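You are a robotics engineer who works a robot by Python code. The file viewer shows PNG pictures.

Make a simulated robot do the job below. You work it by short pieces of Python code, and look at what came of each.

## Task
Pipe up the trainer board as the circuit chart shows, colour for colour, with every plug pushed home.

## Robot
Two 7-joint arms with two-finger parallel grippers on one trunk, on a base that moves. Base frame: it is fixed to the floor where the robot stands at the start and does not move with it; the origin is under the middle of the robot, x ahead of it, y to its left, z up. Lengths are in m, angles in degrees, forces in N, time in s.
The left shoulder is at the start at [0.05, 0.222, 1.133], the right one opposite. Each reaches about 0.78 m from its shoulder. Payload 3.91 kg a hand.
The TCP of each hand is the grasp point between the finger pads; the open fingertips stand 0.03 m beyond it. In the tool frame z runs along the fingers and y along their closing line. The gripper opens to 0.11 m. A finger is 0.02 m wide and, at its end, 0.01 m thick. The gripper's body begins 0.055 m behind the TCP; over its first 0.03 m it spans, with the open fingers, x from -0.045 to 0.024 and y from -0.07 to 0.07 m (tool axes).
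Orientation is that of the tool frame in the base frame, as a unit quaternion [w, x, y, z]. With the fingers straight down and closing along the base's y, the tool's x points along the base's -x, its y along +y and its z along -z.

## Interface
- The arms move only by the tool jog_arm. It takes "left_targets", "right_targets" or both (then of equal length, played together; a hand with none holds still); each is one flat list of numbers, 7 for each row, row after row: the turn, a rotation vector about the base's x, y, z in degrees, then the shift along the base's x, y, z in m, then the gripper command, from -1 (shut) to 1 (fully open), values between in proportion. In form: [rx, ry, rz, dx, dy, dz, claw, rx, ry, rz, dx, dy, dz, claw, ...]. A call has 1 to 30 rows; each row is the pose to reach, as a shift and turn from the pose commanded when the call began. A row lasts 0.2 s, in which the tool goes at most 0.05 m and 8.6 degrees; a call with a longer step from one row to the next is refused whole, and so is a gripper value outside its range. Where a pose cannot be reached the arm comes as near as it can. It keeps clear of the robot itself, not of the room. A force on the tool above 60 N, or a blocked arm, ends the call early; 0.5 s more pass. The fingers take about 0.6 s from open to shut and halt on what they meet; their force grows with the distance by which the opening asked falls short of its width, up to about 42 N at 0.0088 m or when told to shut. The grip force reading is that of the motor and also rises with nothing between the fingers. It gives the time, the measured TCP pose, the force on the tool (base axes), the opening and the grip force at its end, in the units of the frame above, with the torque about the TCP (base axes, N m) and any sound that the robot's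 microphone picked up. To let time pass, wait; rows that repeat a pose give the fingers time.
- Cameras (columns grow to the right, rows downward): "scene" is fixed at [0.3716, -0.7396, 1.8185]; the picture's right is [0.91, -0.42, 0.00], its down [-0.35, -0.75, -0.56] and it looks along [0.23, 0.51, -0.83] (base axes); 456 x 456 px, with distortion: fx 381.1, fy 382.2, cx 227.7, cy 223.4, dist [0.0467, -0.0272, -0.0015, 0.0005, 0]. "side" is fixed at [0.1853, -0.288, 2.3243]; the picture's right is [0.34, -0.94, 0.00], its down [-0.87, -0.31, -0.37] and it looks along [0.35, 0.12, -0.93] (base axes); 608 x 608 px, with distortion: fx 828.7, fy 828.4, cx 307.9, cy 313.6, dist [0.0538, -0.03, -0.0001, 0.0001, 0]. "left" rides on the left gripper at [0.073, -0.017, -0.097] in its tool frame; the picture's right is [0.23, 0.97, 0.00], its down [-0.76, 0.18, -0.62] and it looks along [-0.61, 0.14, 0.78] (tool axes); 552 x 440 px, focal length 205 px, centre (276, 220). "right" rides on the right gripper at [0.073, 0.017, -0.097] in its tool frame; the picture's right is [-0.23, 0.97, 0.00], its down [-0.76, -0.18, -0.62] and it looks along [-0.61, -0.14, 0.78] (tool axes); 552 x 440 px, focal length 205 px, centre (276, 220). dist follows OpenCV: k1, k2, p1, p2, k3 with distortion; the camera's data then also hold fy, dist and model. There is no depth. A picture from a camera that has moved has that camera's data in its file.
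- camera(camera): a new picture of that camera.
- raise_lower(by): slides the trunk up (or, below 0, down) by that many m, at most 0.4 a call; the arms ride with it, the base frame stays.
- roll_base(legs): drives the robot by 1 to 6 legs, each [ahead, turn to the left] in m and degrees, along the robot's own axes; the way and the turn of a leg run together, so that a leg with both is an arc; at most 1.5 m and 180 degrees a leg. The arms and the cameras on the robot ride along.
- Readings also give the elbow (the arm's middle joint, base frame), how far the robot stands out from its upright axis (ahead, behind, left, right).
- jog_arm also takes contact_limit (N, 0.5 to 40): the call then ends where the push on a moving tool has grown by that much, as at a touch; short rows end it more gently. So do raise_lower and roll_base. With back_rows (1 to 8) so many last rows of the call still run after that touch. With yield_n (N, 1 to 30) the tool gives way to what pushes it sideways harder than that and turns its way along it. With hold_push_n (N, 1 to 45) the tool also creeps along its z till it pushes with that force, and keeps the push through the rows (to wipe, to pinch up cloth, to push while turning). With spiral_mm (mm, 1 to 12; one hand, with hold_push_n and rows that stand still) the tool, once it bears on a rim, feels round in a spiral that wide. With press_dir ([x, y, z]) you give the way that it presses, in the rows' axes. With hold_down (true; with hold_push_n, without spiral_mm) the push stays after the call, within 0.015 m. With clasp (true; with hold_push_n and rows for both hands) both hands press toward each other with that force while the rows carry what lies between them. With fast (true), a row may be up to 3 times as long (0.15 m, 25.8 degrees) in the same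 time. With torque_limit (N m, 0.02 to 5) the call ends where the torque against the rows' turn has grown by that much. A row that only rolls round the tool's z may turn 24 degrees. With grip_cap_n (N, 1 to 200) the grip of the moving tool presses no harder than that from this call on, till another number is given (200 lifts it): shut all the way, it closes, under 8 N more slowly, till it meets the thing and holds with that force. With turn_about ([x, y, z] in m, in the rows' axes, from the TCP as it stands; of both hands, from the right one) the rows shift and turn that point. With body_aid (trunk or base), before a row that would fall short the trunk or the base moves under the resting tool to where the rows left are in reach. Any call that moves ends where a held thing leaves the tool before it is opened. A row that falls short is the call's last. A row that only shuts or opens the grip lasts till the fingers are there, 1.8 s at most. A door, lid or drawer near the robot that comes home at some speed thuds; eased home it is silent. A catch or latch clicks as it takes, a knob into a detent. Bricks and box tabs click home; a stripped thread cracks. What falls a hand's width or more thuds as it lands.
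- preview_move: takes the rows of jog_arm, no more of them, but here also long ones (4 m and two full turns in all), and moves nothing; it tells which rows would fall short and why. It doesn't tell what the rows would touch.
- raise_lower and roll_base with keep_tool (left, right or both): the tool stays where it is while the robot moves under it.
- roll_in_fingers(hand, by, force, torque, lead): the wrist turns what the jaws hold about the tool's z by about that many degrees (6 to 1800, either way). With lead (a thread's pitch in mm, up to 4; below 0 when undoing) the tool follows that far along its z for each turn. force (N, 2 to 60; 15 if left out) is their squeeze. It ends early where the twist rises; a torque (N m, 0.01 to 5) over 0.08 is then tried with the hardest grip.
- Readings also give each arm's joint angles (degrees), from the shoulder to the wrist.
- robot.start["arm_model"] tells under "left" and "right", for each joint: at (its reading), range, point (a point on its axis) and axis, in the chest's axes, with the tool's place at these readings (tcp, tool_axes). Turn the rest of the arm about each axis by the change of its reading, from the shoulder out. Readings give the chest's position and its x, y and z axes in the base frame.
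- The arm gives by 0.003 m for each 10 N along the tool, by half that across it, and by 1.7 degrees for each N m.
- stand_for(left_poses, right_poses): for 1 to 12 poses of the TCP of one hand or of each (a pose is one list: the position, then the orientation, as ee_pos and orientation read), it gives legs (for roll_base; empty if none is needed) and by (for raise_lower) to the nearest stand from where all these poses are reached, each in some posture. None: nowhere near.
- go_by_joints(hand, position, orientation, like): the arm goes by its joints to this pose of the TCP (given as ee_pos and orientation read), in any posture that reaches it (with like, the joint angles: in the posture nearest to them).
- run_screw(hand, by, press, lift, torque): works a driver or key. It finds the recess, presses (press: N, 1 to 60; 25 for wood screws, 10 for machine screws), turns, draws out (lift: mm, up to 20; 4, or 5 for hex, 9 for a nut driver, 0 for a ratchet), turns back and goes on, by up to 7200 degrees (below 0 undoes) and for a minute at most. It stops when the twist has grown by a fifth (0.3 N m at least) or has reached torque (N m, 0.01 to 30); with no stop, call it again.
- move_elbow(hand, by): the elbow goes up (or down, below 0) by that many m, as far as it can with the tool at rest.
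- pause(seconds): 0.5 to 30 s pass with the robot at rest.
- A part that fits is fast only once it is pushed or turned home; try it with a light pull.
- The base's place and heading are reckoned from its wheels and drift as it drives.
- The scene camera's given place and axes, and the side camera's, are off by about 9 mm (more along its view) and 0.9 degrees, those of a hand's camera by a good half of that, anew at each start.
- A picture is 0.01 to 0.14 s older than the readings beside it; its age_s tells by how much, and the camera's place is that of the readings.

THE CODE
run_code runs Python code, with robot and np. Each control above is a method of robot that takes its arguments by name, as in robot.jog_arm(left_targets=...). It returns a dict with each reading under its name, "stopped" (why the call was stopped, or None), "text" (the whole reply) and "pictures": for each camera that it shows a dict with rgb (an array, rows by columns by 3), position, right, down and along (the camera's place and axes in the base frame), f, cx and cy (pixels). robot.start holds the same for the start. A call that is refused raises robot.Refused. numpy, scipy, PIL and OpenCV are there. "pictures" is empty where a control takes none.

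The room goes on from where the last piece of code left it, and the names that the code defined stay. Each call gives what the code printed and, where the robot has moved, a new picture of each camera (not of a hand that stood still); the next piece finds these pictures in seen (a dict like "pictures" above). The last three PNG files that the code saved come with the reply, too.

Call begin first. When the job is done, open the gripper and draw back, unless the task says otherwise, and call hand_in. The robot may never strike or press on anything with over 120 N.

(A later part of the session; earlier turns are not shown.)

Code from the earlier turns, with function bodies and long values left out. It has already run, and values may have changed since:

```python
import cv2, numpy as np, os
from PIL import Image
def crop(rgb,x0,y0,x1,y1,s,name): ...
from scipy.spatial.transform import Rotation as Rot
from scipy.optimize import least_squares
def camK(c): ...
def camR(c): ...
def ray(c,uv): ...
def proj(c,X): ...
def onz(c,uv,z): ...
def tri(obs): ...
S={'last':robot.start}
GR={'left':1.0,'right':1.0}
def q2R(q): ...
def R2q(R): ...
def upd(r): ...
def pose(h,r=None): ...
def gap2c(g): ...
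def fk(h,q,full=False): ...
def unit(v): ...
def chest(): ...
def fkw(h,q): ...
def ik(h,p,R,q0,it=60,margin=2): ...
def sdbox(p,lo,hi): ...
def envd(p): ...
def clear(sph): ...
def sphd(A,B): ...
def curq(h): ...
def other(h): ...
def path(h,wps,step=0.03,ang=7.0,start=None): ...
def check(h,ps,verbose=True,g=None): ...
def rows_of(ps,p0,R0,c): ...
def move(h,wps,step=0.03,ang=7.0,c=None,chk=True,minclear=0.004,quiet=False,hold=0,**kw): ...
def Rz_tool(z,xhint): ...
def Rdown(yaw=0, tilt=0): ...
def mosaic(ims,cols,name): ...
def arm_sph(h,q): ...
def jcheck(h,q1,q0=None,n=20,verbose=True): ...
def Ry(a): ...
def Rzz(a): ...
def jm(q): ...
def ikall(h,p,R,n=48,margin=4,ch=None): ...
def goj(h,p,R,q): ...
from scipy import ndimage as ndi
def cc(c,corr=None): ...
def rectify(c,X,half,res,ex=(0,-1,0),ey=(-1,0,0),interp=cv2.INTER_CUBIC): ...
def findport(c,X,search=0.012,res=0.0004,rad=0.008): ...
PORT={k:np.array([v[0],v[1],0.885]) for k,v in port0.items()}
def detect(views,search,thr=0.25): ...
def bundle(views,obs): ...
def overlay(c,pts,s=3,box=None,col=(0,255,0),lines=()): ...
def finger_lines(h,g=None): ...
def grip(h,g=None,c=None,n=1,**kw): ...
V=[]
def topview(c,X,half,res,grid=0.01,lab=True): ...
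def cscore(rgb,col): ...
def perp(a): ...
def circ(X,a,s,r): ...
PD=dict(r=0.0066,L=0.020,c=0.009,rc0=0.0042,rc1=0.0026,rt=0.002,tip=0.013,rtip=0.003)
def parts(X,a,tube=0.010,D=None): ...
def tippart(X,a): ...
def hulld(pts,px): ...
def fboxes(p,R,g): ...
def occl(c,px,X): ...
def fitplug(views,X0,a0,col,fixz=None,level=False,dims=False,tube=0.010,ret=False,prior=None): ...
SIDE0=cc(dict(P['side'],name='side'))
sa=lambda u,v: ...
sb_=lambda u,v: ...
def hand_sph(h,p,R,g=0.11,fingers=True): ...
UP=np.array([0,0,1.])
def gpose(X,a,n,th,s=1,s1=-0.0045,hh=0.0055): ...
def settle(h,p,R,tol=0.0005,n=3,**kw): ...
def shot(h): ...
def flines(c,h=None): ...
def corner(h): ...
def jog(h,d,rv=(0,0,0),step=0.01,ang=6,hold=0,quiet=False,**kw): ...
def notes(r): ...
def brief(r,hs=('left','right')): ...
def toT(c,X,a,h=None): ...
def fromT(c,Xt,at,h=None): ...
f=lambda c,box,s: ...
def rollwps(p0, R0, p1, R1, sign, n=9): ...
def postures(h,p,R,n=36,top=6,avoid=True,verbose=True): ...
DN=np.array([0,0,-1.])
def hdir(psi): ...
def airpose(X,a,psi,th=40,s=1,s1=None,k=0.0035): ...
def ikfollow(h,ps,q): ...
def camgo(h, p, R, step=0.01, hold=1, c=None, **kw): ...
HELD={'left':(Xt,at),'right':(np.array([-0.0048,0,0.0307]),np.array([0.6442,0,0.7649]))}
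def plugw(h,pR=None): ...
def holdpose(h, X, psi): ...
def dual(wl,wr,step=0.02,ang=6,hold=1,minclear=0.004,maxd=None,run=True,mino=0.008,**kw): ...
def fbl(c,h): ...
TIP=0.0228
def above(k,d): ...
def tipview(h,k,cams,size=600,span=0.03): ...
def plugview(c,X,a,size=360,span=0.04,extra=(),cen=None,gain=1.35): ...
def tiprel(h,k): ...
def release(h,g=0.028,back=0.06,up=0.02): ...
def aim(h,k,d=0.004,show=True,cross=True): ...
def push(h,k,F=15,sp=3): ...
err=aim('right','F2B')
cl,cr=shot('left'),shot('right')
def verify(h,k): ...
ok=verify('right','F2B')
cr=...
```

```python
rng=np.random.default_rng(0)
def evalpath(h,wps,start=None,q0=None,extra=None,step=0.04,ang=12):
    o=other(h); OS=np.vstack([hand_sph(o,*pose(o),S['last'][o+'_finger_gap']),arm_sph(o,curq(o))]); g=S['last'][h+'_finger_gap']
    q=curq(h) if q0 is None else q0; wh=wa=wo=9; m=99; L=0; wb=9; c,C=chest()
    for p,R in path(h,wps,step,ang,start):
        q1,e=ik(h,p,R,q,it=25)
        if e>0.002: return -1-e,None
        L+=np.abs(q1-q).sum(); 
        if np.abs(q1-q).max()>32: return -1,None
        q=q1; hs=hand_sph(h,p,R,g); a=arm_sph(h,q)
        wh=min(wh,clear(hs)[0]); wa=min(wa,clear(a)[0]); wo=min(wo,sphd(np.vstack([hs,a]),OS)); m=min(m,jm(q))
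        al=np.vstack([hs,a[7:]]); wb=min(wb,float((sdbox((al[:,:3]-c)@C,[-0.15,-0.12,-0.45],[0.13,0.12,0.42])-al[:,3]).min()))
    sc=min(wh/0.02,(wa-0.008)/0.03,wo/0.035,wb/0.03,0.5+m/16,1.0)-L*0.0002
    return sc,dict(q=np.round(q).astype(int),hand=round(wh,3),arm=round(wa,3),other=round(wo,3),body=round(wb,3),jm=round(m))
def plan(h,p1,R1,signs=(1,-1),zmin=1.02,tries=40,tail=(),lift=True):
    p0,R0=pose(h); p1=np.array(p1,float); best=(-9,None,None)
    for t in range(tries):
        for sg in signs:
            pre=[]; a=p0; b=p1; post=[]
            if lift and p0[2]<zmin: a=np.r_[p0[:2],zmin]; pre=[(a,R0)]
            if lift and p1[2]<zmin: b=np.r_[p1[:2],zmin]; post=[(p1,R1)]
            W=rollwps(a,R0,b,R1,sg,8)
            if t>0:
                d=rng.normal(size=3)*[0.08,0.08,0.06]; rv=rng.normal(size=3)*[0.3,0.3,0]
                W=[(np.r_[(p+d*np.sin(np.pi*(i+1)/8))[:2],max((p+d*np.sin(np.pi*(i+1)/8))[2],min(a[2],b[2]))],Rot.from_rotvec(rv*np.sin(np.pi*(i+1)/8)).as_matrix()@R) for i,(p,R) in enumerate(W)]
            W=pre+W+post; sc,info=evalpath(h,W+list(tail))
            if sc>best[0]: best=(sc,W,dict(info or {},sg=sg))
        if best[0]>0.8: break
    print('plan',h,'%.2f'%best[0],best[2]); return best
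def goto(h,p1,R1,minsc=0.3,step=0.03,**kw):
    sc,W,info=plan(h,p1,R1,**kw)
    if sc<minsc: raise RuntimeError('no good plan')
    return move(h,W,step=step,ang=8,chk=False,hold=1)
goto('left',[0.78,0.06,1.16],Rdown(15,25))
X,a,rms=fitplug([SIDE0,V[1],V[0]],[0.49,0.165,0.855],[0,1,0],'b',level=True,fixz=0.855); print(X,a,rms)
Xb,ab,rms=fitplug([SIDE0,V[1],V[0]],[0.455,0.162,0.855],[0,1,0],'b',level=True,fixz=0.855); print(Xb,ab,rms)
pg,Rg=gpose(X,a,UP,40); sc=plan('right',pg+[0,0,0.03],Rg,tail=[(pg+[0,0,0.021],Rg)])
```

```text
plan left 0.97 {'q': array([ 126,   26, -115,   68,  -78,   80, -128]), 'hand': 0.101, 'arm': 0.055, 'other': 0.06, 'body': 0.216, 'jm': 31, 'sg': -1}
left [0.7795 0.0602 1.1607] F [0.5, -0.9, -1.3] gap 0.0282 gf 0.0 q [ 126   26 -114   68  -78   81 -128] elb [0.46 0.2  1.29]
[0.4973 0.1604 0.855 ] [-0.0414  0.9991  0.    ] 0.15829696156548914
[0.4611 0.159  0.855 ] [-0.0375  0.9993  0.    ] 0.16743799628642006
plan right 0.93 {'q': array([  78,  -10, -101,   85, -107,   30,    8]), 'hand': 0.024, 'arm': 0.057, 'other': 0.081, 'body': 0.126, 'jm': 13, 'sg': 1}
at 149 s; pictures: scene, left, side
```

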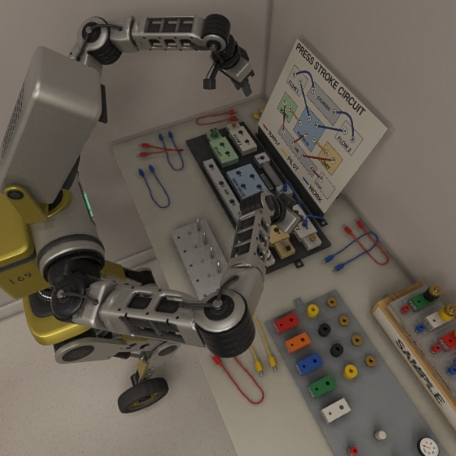

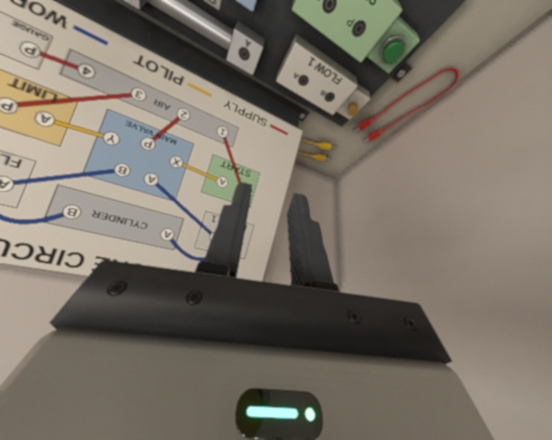

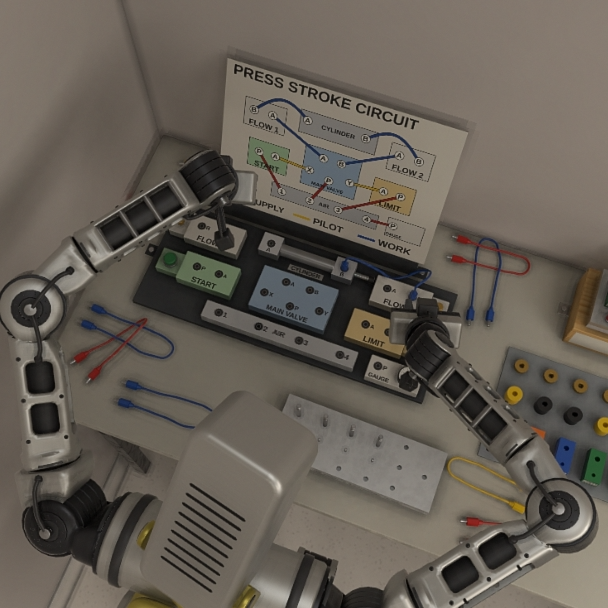

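```python
def goto(h,p1,R1,minsc=0.3,step=0.03,**kw):
    sc,W,info=plan(h,p1,R1,**kw)
    if sc<minsc: raise RuntimeError('no good plan')
    n=len(W); cuts=[n//2,n-1,n] if n>4 else [n]; i=0
    for cpt in cuts:
        if cpt<=i: continue
        if i>0:
            s2,inf=evalpath(h,W[i:])
            if s2<0.1: raise RuntimeError('path no longer clear %s %s'%(s2,inf))
        r=move(h,W[i:cpt],step=step,ang=8,chk=False,quiet=True,hold=1 if cpt==n else 0); i=cpt
        if r['stopped']: raise RuntimeError('stopped')
    brief(r,[h]); return r
def camcorner(c):
    p,R=c['tcp']; C=p+np.array([[0.01,0,0.03],[-0.01,0,0.03]])@R.T; return C[C[:,2].argmin()]
def pick_approach(h,X,a,col,th=40,s=1,g=0.028):
    c=shot(h); X,a,rms=fitplug([c],X,a,col,level=True,fixz=0.855); print('fit',X,a,round(rms,3))
    s1=0.0078-0.02*np.sin(np.radians(th))
    pg,Rg=gpose(X,a,UP,th,s,s1,0.0045); camgo(h,pg+[0,0,0.012],Rg,c=c)
    c=shot(h); X,a,rms=fitplug([c],X,a,col,level=True,fixz=0.855); print('fit',X,a,round(rms,3))
    pg,Rg=gpose(X,a,UP,th,s,s1,0.0045); print('off',(c['tcp'][0]-pg)*1000)
    return X,a,pg,Rg,c
def pick_finish(h,X,a,pg,Rg,c,col,th=40):
    im0=plugview(c,X,a,500,extra=flines(c))
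    camgo(h,pg+[0,0,0.005],Rg,c=c,hold=0)
    r=jog(h,[0,0,-0.010],step=0.001,contact_limit=3,quiet=True); c=shot(h); C=camcorner(c); print('corner',C,corner(h))
    if not r['stopped'] or abs(C[2]-0.8505)>0.003: mosaic([im0,plugview(c,X,a,500,extra=flines(c))],2,'a.png'); raise RuntimeError('unexpected touch height')
    X,a,rms=fitplug([c],X,a,col,level=True,fixz=C[2]+0.006); s1=(C-X)@a; print('fit',X,a,round(rms,3),'s1 %.4f'%s1)
    s1w=0.0078-0.02*np.sin(np.radians(th))
    if abs(s1-s1w)>0.0012:
        jog(h,a*(s1w-s1)+[0,0,0.0003],step=0.002,hold=1,quiet=True); c=shot(h); C=camcorner(c)
        X,a,rms=fitplug([c],X,a,col,level=True,fixz=C[2]+0.0058); print('s1 now %.4f'%((C-X)@a))
    Xt,at=toT(c,X,a); print('held',Xt,at); Xt[1]=0; at[1]=0
    grip(h,0.018); r=grip(h,c=-1); notes(r); HELD[h]=(Xt,unit(at))
    r=jog(h,[0,0,0.03],hold=1); c2=shot(h)
    mosaic([im0,plugview(c,X,a,500,extra=flines(c)),plugview(c2,*fromT(c2,*HELD[h]),500,extra=flines(c2))],3,'a.png')
goto('right',pg+[0,0,0.03],Rg,tail=[(pg+[0,0,0.021],Rg)])
A=pick_approach('right',X,a,'b')
pick_finish('right',*A,'b')
```

```text
plan right 0.93 {'q': array([  78,  -10, -101,   85, -107,   30,    8]), 'hand': 0.024, 'arm': 0.057, 'other': 0.081, 'body': 0.126, 'jm': 13, 'sg': 1}
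right [0.4976 0.1382 0.9037] F [0.3, 0.1, 0.2] gap 0.0283 gf 0.0 q [  78  -10 -100   85 -107   32    7] elb [ 0.52 -0.29  1.07]
fit [0.4977 0.16   0.855 ] [-0.0413  0.9991  0.    ] 0.064
fit [0.4961 0.1601 0.855 ] [-0.0448  0.999   0.    ] 0.072
off [-0.9762  0.9687 11.8633]
NOTE ["stopped in row 9 (right hand): the force on the tool changed by as much as was asked; the commanded pose now lies on the row's line, as far along as the tool got"]
corner [0.4967 0.1552 0.8499] [0.496  0.1532 0.8502]
fit [0.4967 0.1606 0.8559] [-0.0385  0.9993  0.    ] 0.08 s1 -0.0055
held [-0.0019  0.0002  0.0303] [0.6423 0.0025 0.7665]
right [0.4969 0.1363 0.907 ] F [0.0, 0.3, 0.6] gap 0.0132 gf 41.7 q [  78  -10  -99   86 -108   33    8] elb [ 0.52 -0.29  1.07]
at 162 s; pictures: scene, right, side, a.png
```

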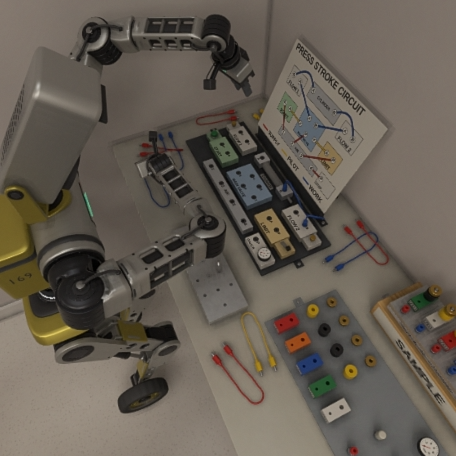

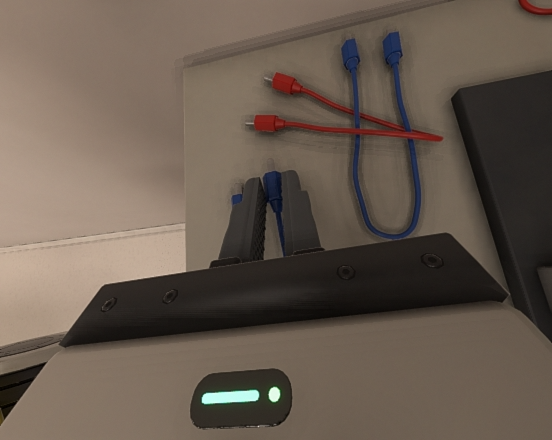

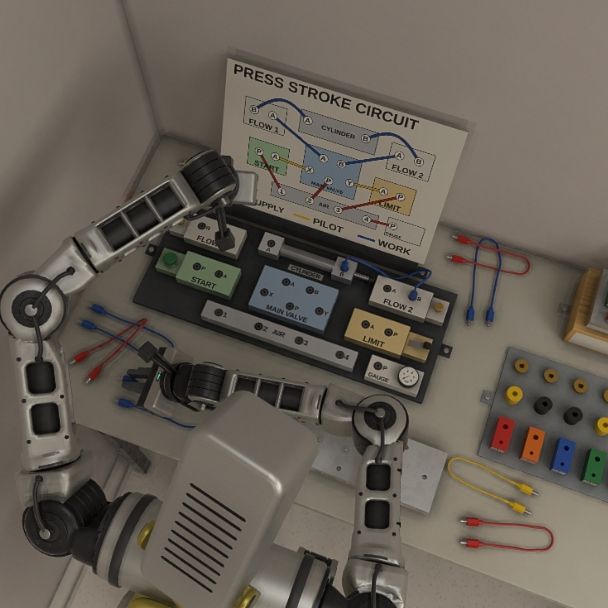

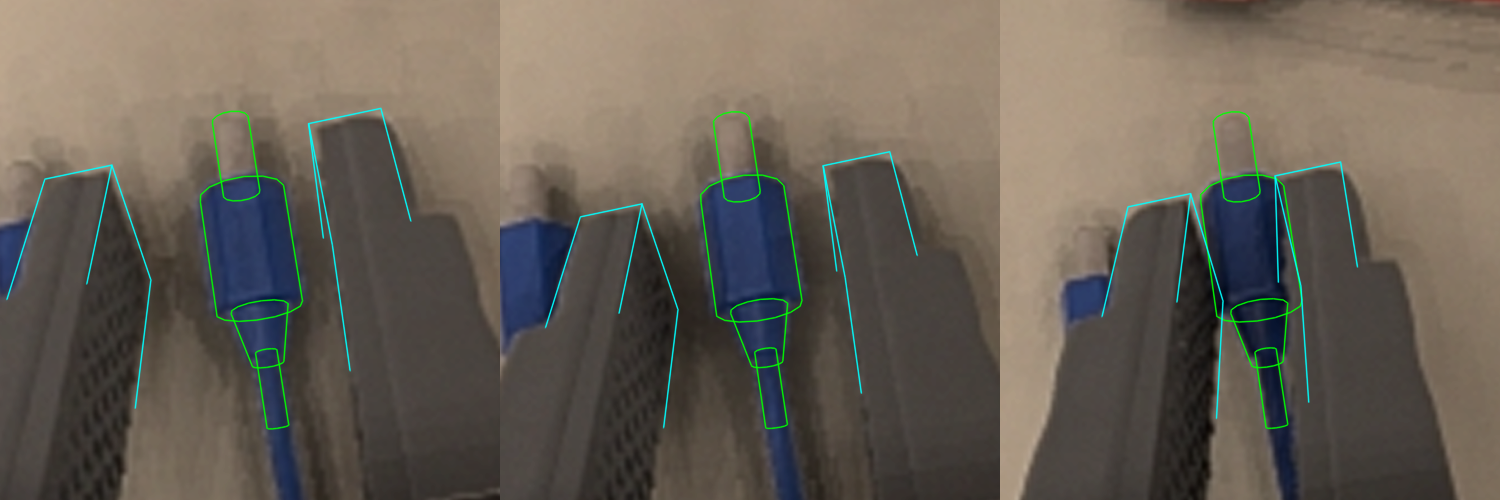

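```python
p,R=pose('right'); R1=Rdown(240,-50)
move('right',[(p+[0.02,-0.05,0.12],R),([0.58,-0.05,1.19],R1)],step=0.02)
goto('right',[0.70,-0.12,1.27],Rdown(30,40),signs=(-1,),step=0.015)
```

```text
check right ikerr 0.0000 hand 0.051 table arm 0.067 pegs other 0.072 q [111.  22. -77. 109. -92.  60.  36.]
right [ 0.5808 -0.0496  1.1897] F [0.6, -0.1, -0.2] gap 0.0132 gf 42.1 q [111  22 -77 109 -92  60  36] elb [ 0.5  -0.46  1.24]
plan right 0.95 {'q': array([ 121,   15,  -79,   75,  -88,   81, -145]), 'hand': 0.251, 'arm': 0.258, 'other': 0.05, 'body': 0.145, 'jm': 27, 'sg': -1}
right [ 0.7002 -0.1185  1.271 ] F [-0.3, 1.1, -0.4] gap 0.0132 gf 42.0 q [ 120   14  -78   75  -89   82 -144] elb [ 0.49 -0.42  1.29]
at 173 s; pictures: scene, right, side
```

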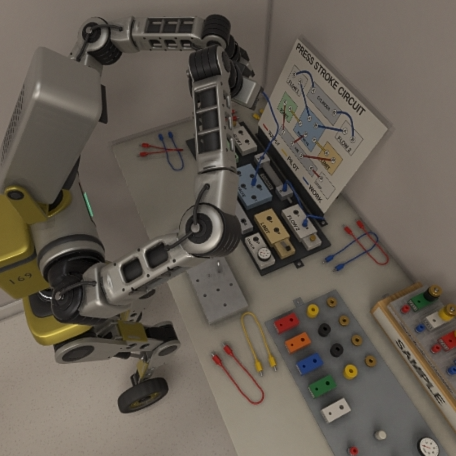

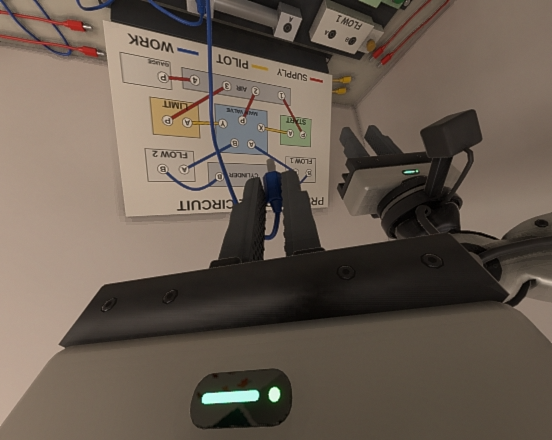

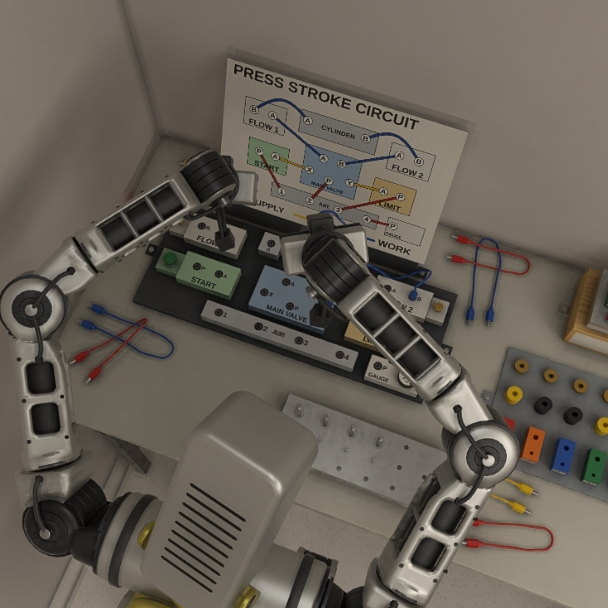

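```python
THR={'b':0.13,'r':0.2,'y':0.2}
def gridfind(views,col,X0,half=(0.07,0.07,0.05),res=0.003):
    G=np.stack(np.meshgrid(*[np.arange(-h_,h_+1e-9,res) for h_ in half],indexing='ij'),-1).reshape(-1,3)+X0; tot=np.zeros(len(G))
    for c in views:
        ppm=c['f']/((X0-c['position'])@c['along']); m=np.clip((cscore(c['rgb'],col)-THR[col])/0.08+0.5,0,1).astype(np.float32)
        m=cv2.GaussianBlur(m,(0,0),max(0.8,0.005*ppm)); uv=proj(c,G)
        tot+=np.log(ndi.map_coordinates(m,[uv[:,1],uv[:,0]],order=1)+0.05)
    i=tot.argmax(); return G[i],float(np.exp(tot[i]/len(views)))
def air_views(h,X,col,psi0,dpsi=(25,-20),th=40,use_scene=True):
    pg,Rg=airpose(X,DN,psi0,th); goto(h,pg-0.10*hdir(psi0)+[0,0,0.01],Rg,lift=False); upd(robot.pause(seconds=1.0))
    Vs=[shot(h)]
    p,R=airpose(X,DN,psi0+dpsi[0],th); move(h,[(p-0.085*hdir(psi0+dpsi[0])+[0,0,0.01],R)],step=0.02,hold=2,quiet=True); Vs.append(shot(h))
    X,sc=gridfind(Vs+([shot('scene')] if use_scene else []),col,np.array(X)); print('grid',X,sc)
    X,a,rms=fitplug(Vs,X,DN,col,tube=0.015); print(X,a,rms)
    mosaic([plugview(c,X,a,450,0.06) for c in Vs],2,'a.png')
    return X,a,Vs
GR['left']=gap2c(0.045)
X,a,Vs=air_views('left',[0.745,-0.13,0.99],'b',-15)
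```

```text
plan left 0.86 {'q': array([ 125,   24, -120,  122, -113,   57,  -87]), 'hand': 0.1, 'arm': 0.035, 'other': 0.056, 'body': 0.141, 'jm': 22, 'sg': 1}
left [ 0.6337 -0.0992  1.0225] F [0.0, -0.2, -0.1] gap 0.0452 gf 0.1 q [ 124   25 -118  121 -114   58  -89] elb [0.47 0.19 1.28]
grid [ 0.747 -0.134  0.991] 0.7385483729105576
[ 0.7482 -0.1349  0.9879] [-0.1676 -0.0023 -0.9859] 0.275712274620412
at 182 s; pictures: scene, left, side, a.png
```

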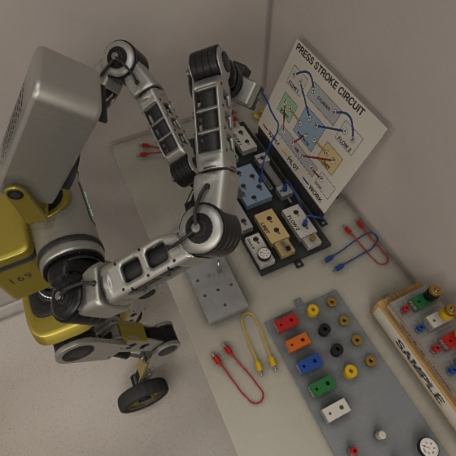

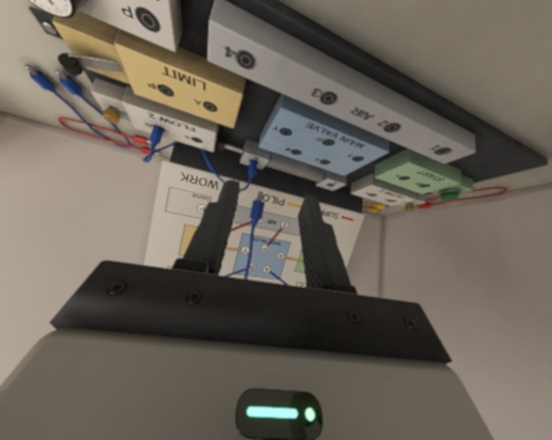

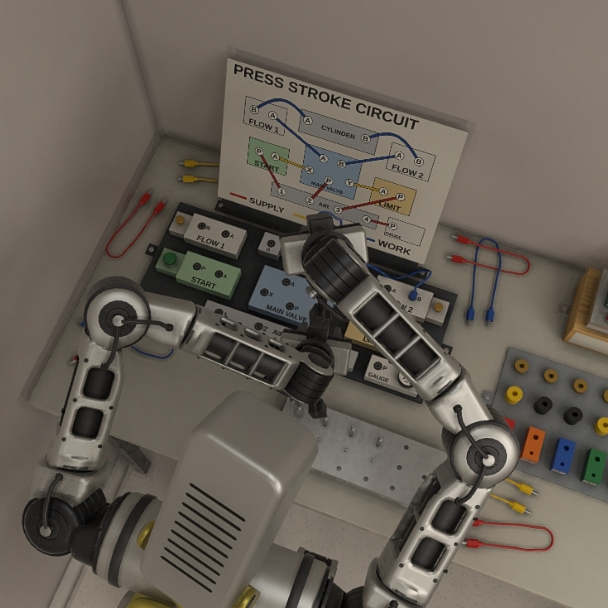

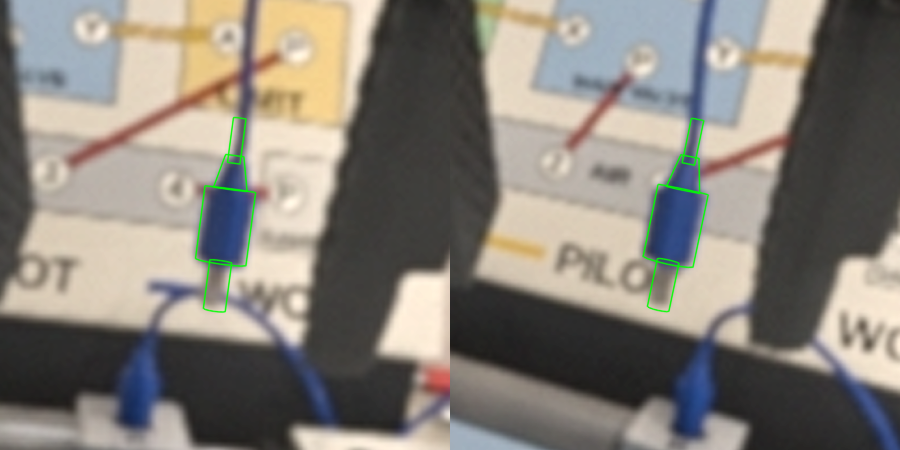

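```python
def alpha(c,col):
    key='al'+col
    if key not in c:
        f_=c['rgb'].astype(np.float32); R_,G_,B_=f_[...,0],f_[...,1],f_[...,2]
        lin={'b':B_-R_*0.9,'r':R_-G_*1.12,'y':np.minimum(R_,G_)*0.9-B_}[col]
        gate=np.clip((ndi.maximum_filter(cscore(c['rgb'],col),5)-THR[col]*0.6)/0.06,0,1)
        mx=ndi.maximum_filter(lin,5); mn=np.minimum(ndi.minimum_filter(lin,7),0)
        al=np.clip((lin-mn)/np.maximum(mx-mn,15),0,1); al=np.clip((al-0.5)*1.3+0.5,0,1)*gate
        sc=cscore(c['rgb'],col); al=np.maximum(al,(ndi.minimum_filter(sc,3)>THR[col]*1.1)*1.0)
        c[key]=al
    return c[key]
def fitplug2(views,X,a,col,tube=0.015,prior=None):
    X=np.array(X,float); a=unit(a); data=[]
    for c in views:
        ppm=c['f']/((X-c['position'])@c['along']); pr=[proj(c,p) for p in parts(X,a,tube)]; al=np.vstack(pr); g=0.003*ppm+1
        lo=np.maximum(np.floor(al.min(0)-g),0).astype(int); hi=np.minimum(np.ceil(al.max(0)+g),np.array(c['rgb'].shape[1::-1])-1).astype(int)
        xs,ys=np.meshgrid(np.arange(lo[0],hi[0]+1),np.arange(lo[1],hi[1]+1)); px=np.c_[xs.ravel(),ys.ravel()].astype(float)
        d=np.min([hulld(p,px) for p in pr],0); keep=(d<g)&~occl(c,px,X)
        e0,e1=proj(c,[X,X-a*(PD['L']/2+PD['c']+tube-0.002)]); t=e1-e0
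        if np.linalg.norm(t)>0.012*ppm: keep&=((px-e1)@t<0)
        px=px[keep]; data.append((c,px,alpha(c,col)[px[:,1].astype(int),px[:,0].astype(int)]))
    u,v=perp(a)
    unp=lambda x:(X+x[:3]*0.001,unit(a+u*x[3]*0.05+v*x[4]*0.05))
    def res(x):
        Xn,an=unp(x); out=[x*0.05]
        if prior is not None: out.append(prior(Xn,an))
        for c,px,m in data:
            d=np.min([hulld(proj(c,p),px) for p in parts(Xn,an,tube)],0); out.append(1/(1+np.exp(np.clip(d/0.6*1.5,-30,30)))-m)
        return np.concatenate(out)
    s=least_squares(res,np.zeros(5),jac=lambda x:np.stack([(res(x+0.03*e)-res(x-0.03*e))/0.06 for e in np.eye(5)],1),max_nfev=15)
    return (*unp(s.x),float(np.sqrt(np.mean(s.fun**2))))
def air_near(h,X,a,col,psis,th=40,Vs=()):
    N=[]
    for psi in psis:
        p,R=airpose(X,DN,psi,th); move(h,[(p-0.04*hdir(psi),R)],hold=2,step=0.02,quiet=True); N.append(shot(h))
    X,a,rms=fitplug(N,X,a,col,tube=0.015); print(X,a,rms)
    X,a,rms=fitplug2(N,X,a,col); print(X,a,rms)
    mosaic([plugview(c,X,a,500) for c in N],len(N),'a.png'); return X,a,N
X,a,N=air_near('left',X,a,'b',(18,-38))
print(fitplug2(N+Vs,X,a,'b'))
```

```text
[ 0.7492 -0.1352  0.9876] [-0.066   0.0197 -0.9976] 0.24476455438201636
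[ 0.7491 -0.1352  0.9875] [-0.0461  0.0284 -0.9985] 0.1633437983069196
(array([ 0.749 , -0.1351,  0.9877]), array([-0.0464,  0.0305, -0.9985]), 0.17987016048402082)
at 185 s; pictures: scene, left, side, a.png
```

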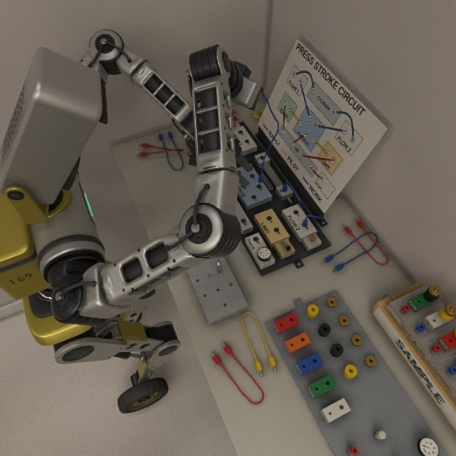

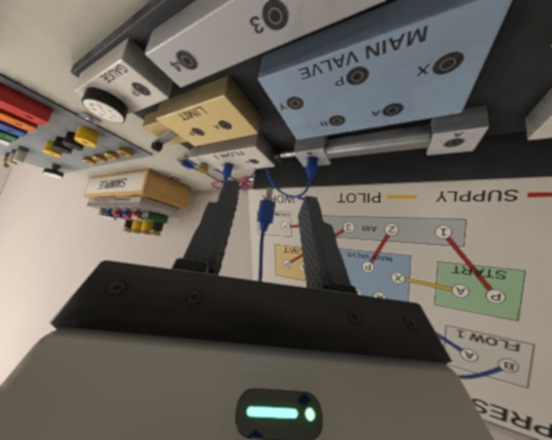

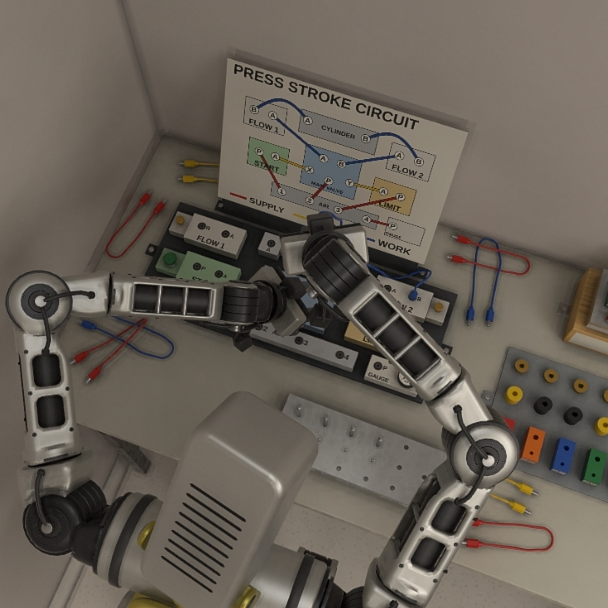

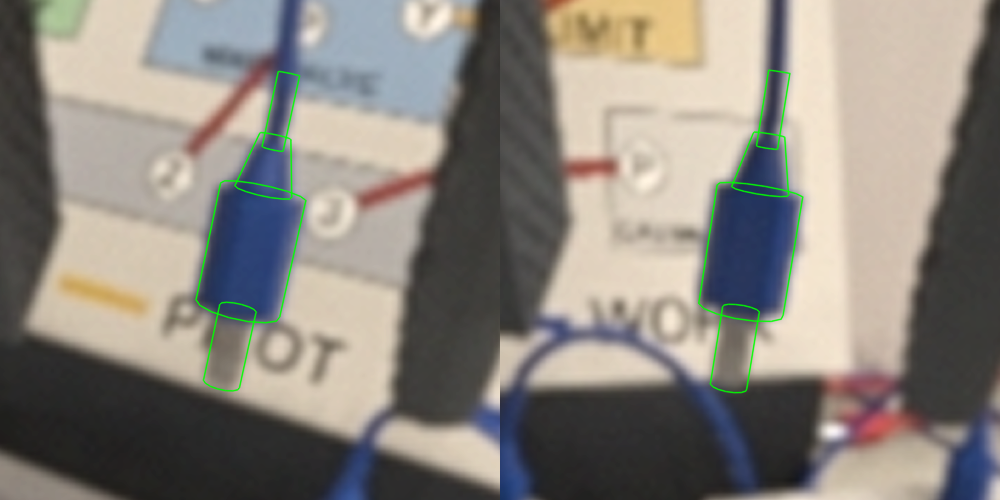

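```python
def air_grab(h,X,a,N,col,psi,th=40):
    pg,Rg=airpose(X,a,psi,th); move(h,[(pg-0.03*hdir(psi),Rg)],step=0.02,quiet=True); camgo(h,pg,Rg)
    c=shot(h); Xn,an,rms=fitplug2([c]+N,X,a,col); print('off',(c['tcp'][0]-pg)*1000,Xn,an,rms)
    ry=unit(Xn-c['position'])
    Xs,as_,rms=fitplug2([c],Xn,an,col,prior=lambda X_,a_:np.array([(X_-Xn)@ry*3000,(a_-an)@ry*200]))
    Xt,at=toT(c,Xs,as_); print('held',Xt,at,rms); im0=plugview(c,Xs,as_,500,extra=flines(c))
    if abs(Xt[1])>0.004 or np.linalg.norm(Xs-X)>0.005 or rms>0.3: mosaic([im0],1,'a.png'); raise RuntimeError('plug not where expected')
    grip(h,0.02); r=grip(h,c=-1); notes(r); brief(r,[h])
    Xt[1]=0; at[1]=0; HELD[h]=(Xt,unit(at)); c1=shot(h)
    mosaic([im0,plugview(c1,*fromT(c1,*HELD[h]),500,extra=flines(c1))],2,'b.png')
air_grab('left',X,a,N,'b',-15)
dual([None,holdpose('left',[0.81,-0.10,1.03],-25),holdpose('left',[0.81,-0.09,0.98],-15),holdpose('left',above('MB',0.01),-15)],
     [holdpose('right',[0.77,-0.25,1.17],25),holdpose('right',[0.85,-0.235,1.04],20),holdpose('right',[0.86,-0.23,0.995],18),holdpose('right',[0.835,-0.225,0.97],18)],maxd=0.275,hold=2,step=0.015)
err=aim('left','MB')
```

```text
off [-1.4974 -0.9991 -1.1132] [ 0.7491 -0.1352  0.9875] [-0.0574  0.0192 -0.9982] 0.1626639233628945
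held [0.0006 0.0014 0.0265] [ 0.6436 -0.0203  0.7651] 0.1572063050452914
left [ 0.7341 -0.1339  1.0095] F [-0.7, -0.4, -0.3] gap 0.0127 gf 41.7 q [ 117   14 -119   93 -101   52 -109] elb [0.5  0.14 1.26]
dual ikerr 0.0002 hand 0.025 left board arm 0.079 left lwall between 0.032 dist [0.256 0.16 ] [ 108   20 -125   93 -118   42 -103] [  92   28  -93   80 -113   56 -138]
left [ 0.7596 -0.0823  0.9388] F [-0.4, -0.4, -0.5] gap 0.0126 gf 42.0 q [ 108   20 -125   93 -117   42 -104] elb [0.51 0.17 1.21]
right [ 0.8165 -0.2322  0.991 ] F [-0.5, 0.1, -0.6] gap 0.0132 gf 42.1 q [  92   28  -93   80 -113   56 -139] elb [ 0.51 -0.48  1.15]
port seen off [-0.41   -0.3842  0.    ] 0.51
shift [-0.7649 -0.388  -4.8504] axis [-0.0068 -0.0057 -1.    ]
at 196 s; pictures: scene, right, left, side, b.png, a.png
```

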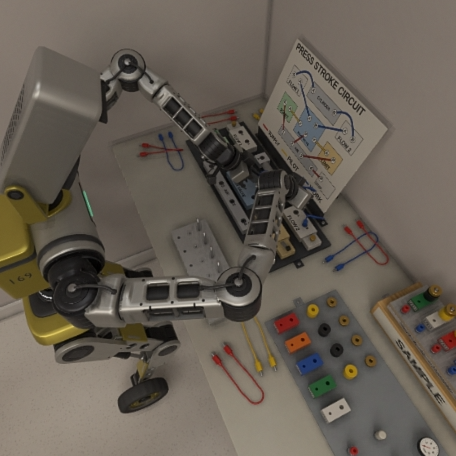

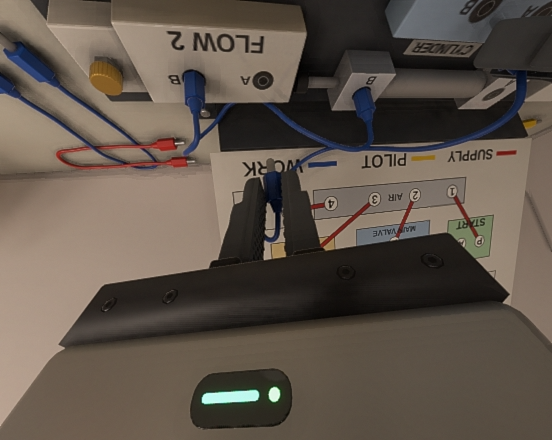

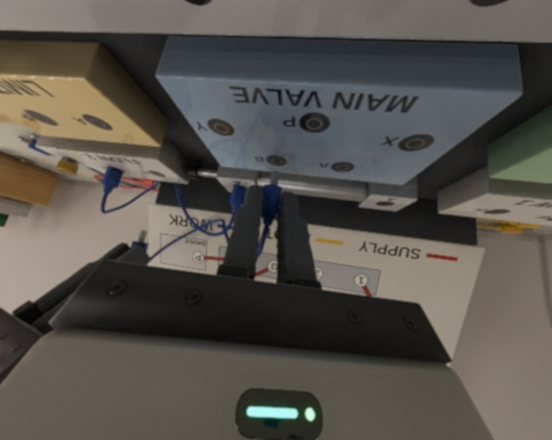

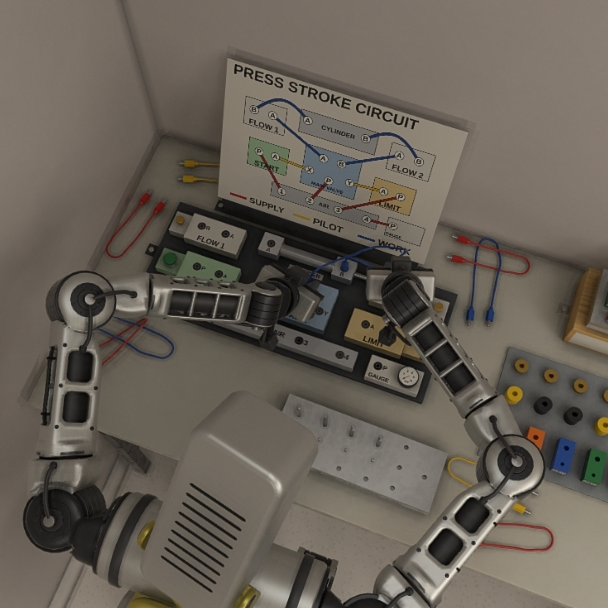

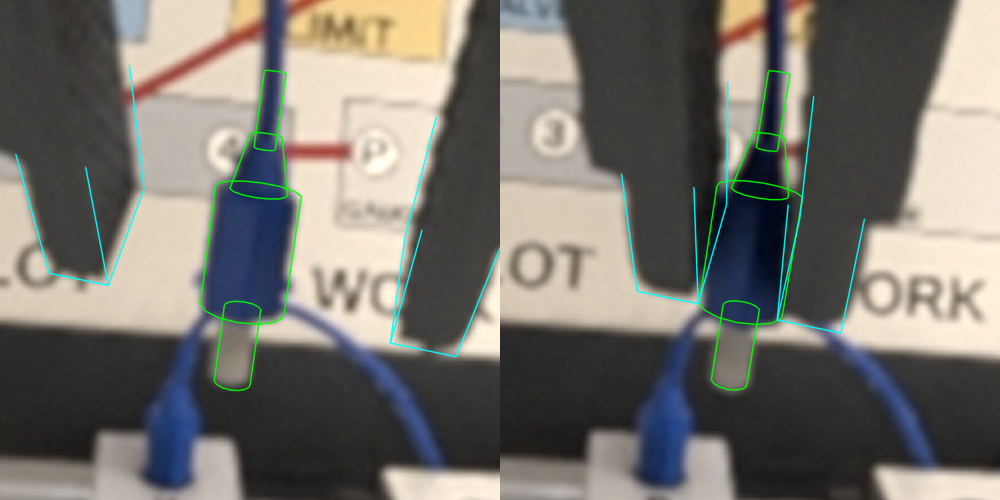

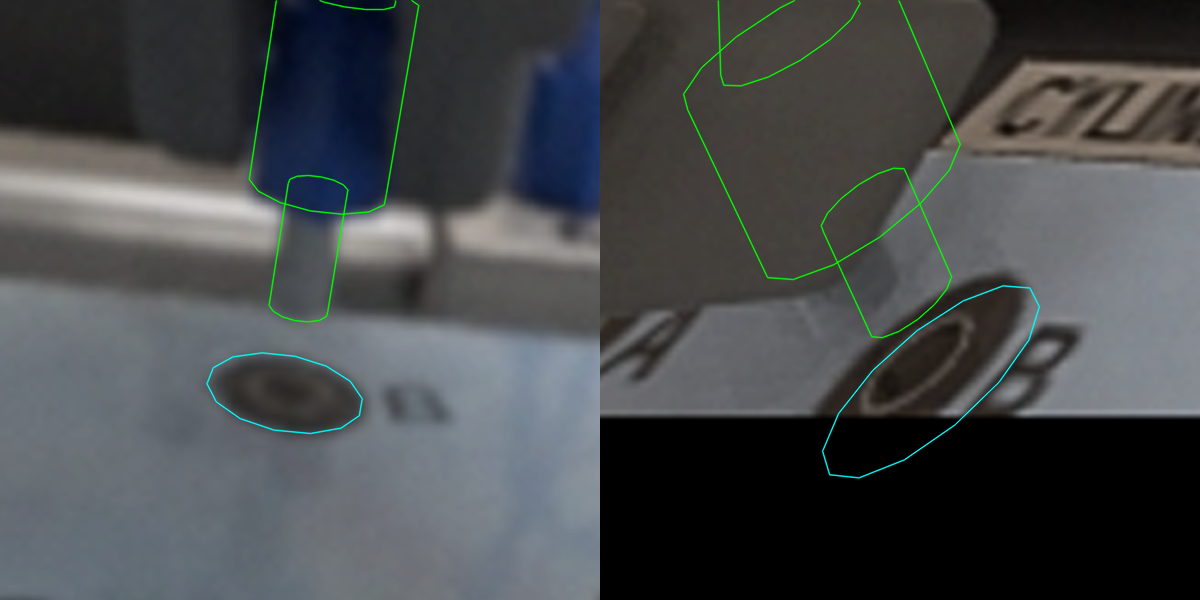

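```python
def insert(h,k,err,fwd=0.0,back=0.07,up=0.03,g=0.028):
    d=unit(pose(h)[1][:,2]*[1,1,0])
    jog(h,err+d*fwd+[0,0,-0.002],step=0.003,hold=1,quiet=True); print('start',tiprel(h,k))
    r=push(h,k); snap='snap' in r['text']
    if not snap or tiprel(h,k)[2]>-11: mosaic(tipview(h,k,[shot(h),shot(other(h))],600),2,'a.png'); raise RuntimeError('no snap')
    if not verify(h,k): mosaic(tipview(h,k,[shot(h),shot(other(h))],600),2,'a.png'); raise RuntimeError('verify failed')
    release(h,g,back,up); DONE.append(k)
DONE=['CB','F2B']
insert('left','MB',err,0.0015,back=0.06,up=0.02)
move('right',[holdpose('right',above('F2A',0.01),18)],step=0.015,hold=2)
err=aim('right','F2A')
```

```text
start [ 1.2598 -0.8001  3.2817]
NOTE ['the left tool went since the first touch: [-0.0011, 0.0002, -0.0066]', 'heard: snap', 'stopped in row 10 (left hand): it sank and bears again, or is held from two sides; the commanded pose is now the measured one']
after push [  0.9666  -1.1797 -11.9912] [-1.2, 0.6, 3.0] 0.0123
verify MB: depth -12.0, pushed -11.9 at 9.9 N, pulled -11.9 at -2.3 N
check right ikerr 0.0000 hand 0.026 board arm 0.134 pegs other 0.058 q [  87.   28.  -95.   81. -120.   52. -133.]
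right [ 0.8079 -0.2309  0.9402] F [-0.3, 0.2, -0.3] gap 0.0132 gf 42.0 q [  87   28  -95   81 -119   52 -134] elb [ 0.51 -0.48  1.12]
port seen off [1.7288 0.4897 0.    ] 1.05
shift [ 1.007   1.4247 -6.5784] axis [-0.0024 -0.0012 -1.    ]
at 210 s; pictures: scene, right, left, side, a.png
```

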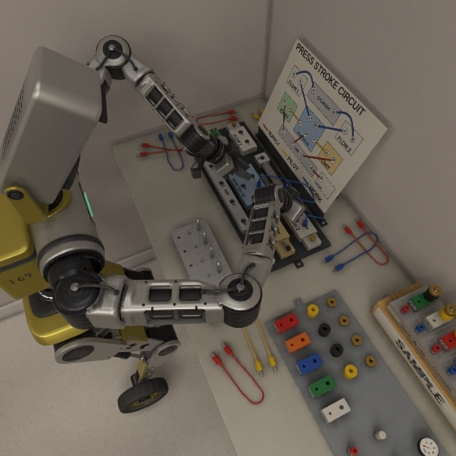

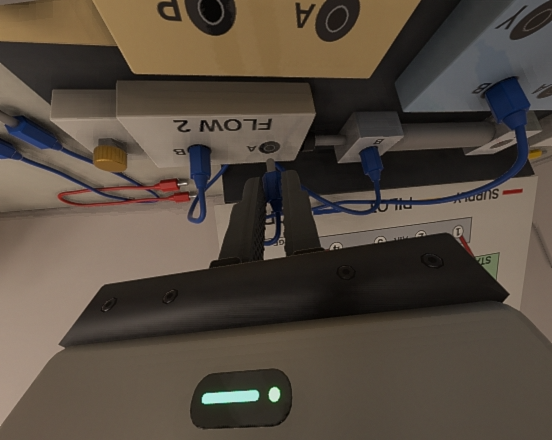

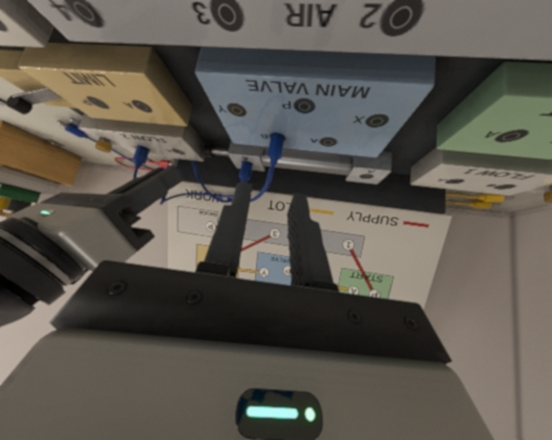

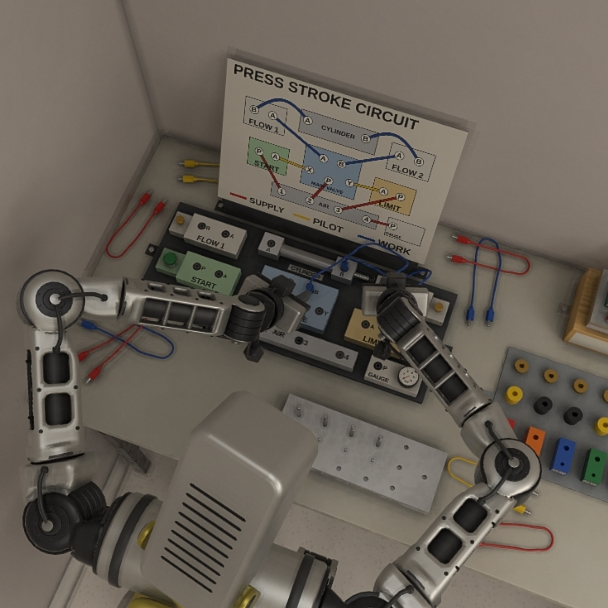

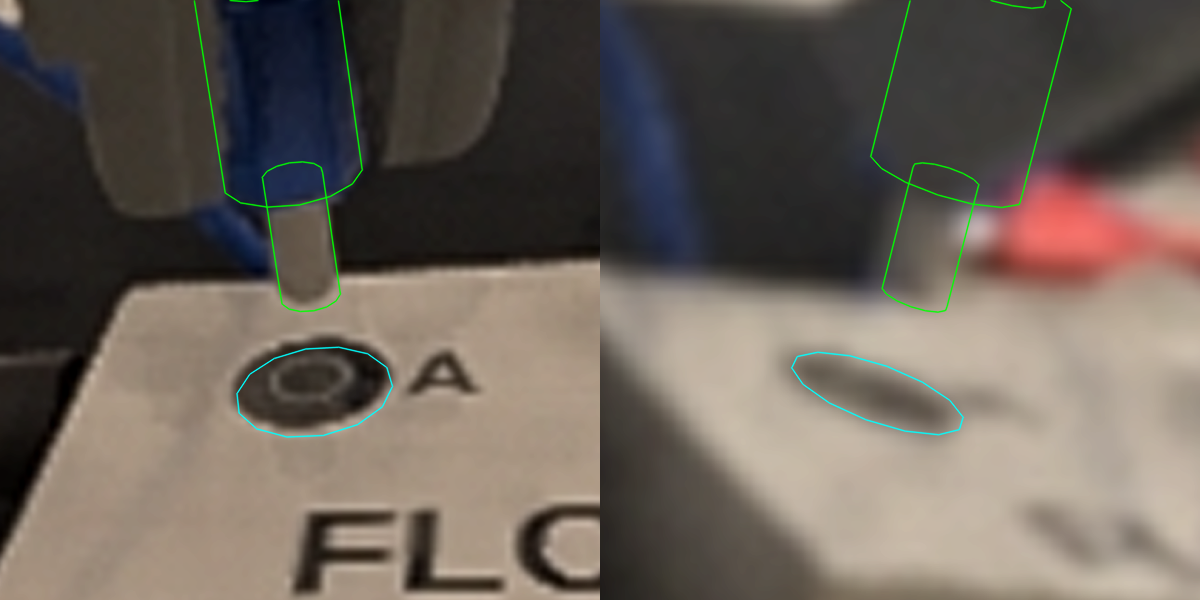

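```python
insert('right','F2A',err,0.0,back=0.09,up=0.04)
def up2(c,name,rows=290,s=2.5):
    im=c['rgb'][:rows]; im=im[::-1,::-1] if c['down'][2]>0.3 else im
    Image.fromarray(np.clip(cv2.resize(im,None,fx=s,fy=s,interpolation=cv2.INTER_CUBIC)*1.2,0,255).astype(np.uint8)).save(name)
up2(shot('right'),'a.png')
```

```text
start [0.1714 0.6618 1.6309]
NOTE ['the right tool went since the first touch: [-0.0009, -0.0001, -0.0053]']
after push [ -0.1044  -0.0756 -10.3999] [-0.9, 1.1, 7.8] 0.0132
Traceback (most recent call last):
  File "code53", line 2, in <module>
    insert('right','F2A',err,0.0,back=0.09,up=0.04)
    ~~~~~~^^^^^^^^^^^^^^^^^^^^^^^^^^^^^^^^^^^^^^^^^
  File "code52", line 6, in insert
    if not snap or tiprel(h,k)[2]>-11: mosaic(tipview(h,k,[shot(h),shot(other(h))],600),2,'a.png'); raise RuntimeError('no snap')
                                                                                                    ^^^^^^^^^^^^^^^^^^^^^^^^^^^^^
RuntimeError: no snap
at 229 s; pictures: scene, right, side, a.png
```

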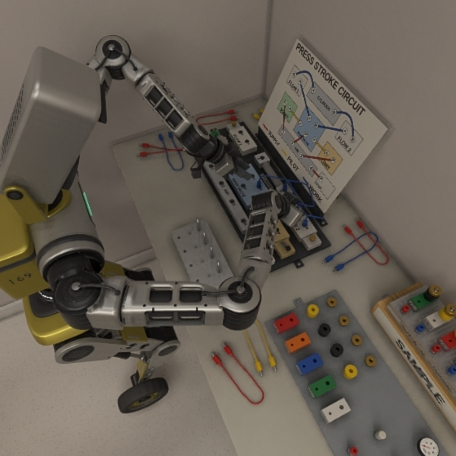

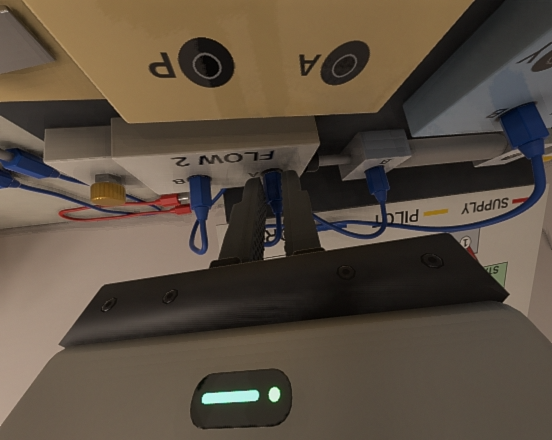

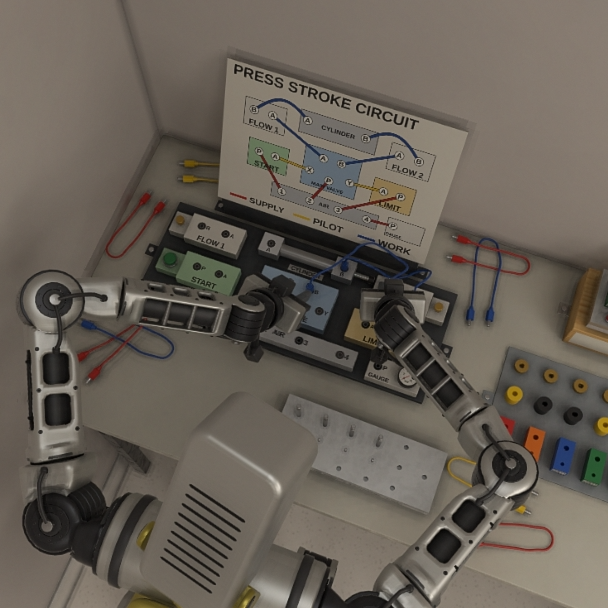

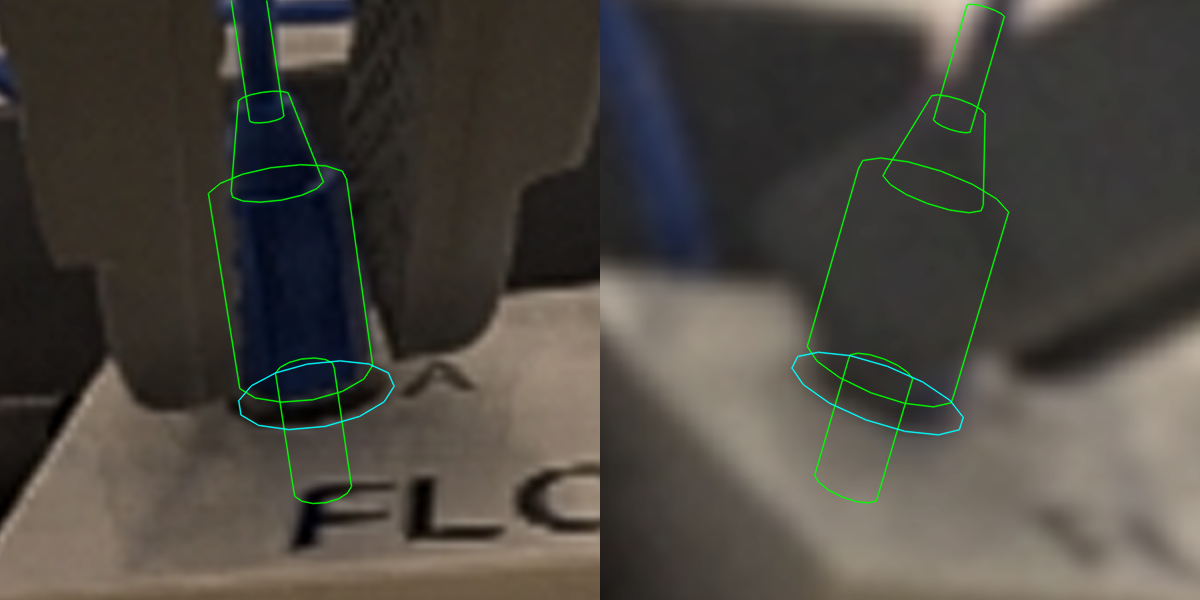

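```python
def pushon(h,k,Fmax=26):
    for i in range(9):
        r=jog(h,[0,0,-0.002],step=0.001,hold=2,quiet=True); print('  ',tiprel(h,k),r[h+'_ft_force'])
        if 'snap' in r['text']: return True
        if r[h+'_ft_force'][2]>Fmax: return False
    return False
print(pushon('right','F2A'))
```

```text
NOTE ['heard: snap']
   [ -0.8159  -0.0802 -11.511 ] [-1.1, 0.9, 8.8]
True
at 230 s; pictures: scene, side
```

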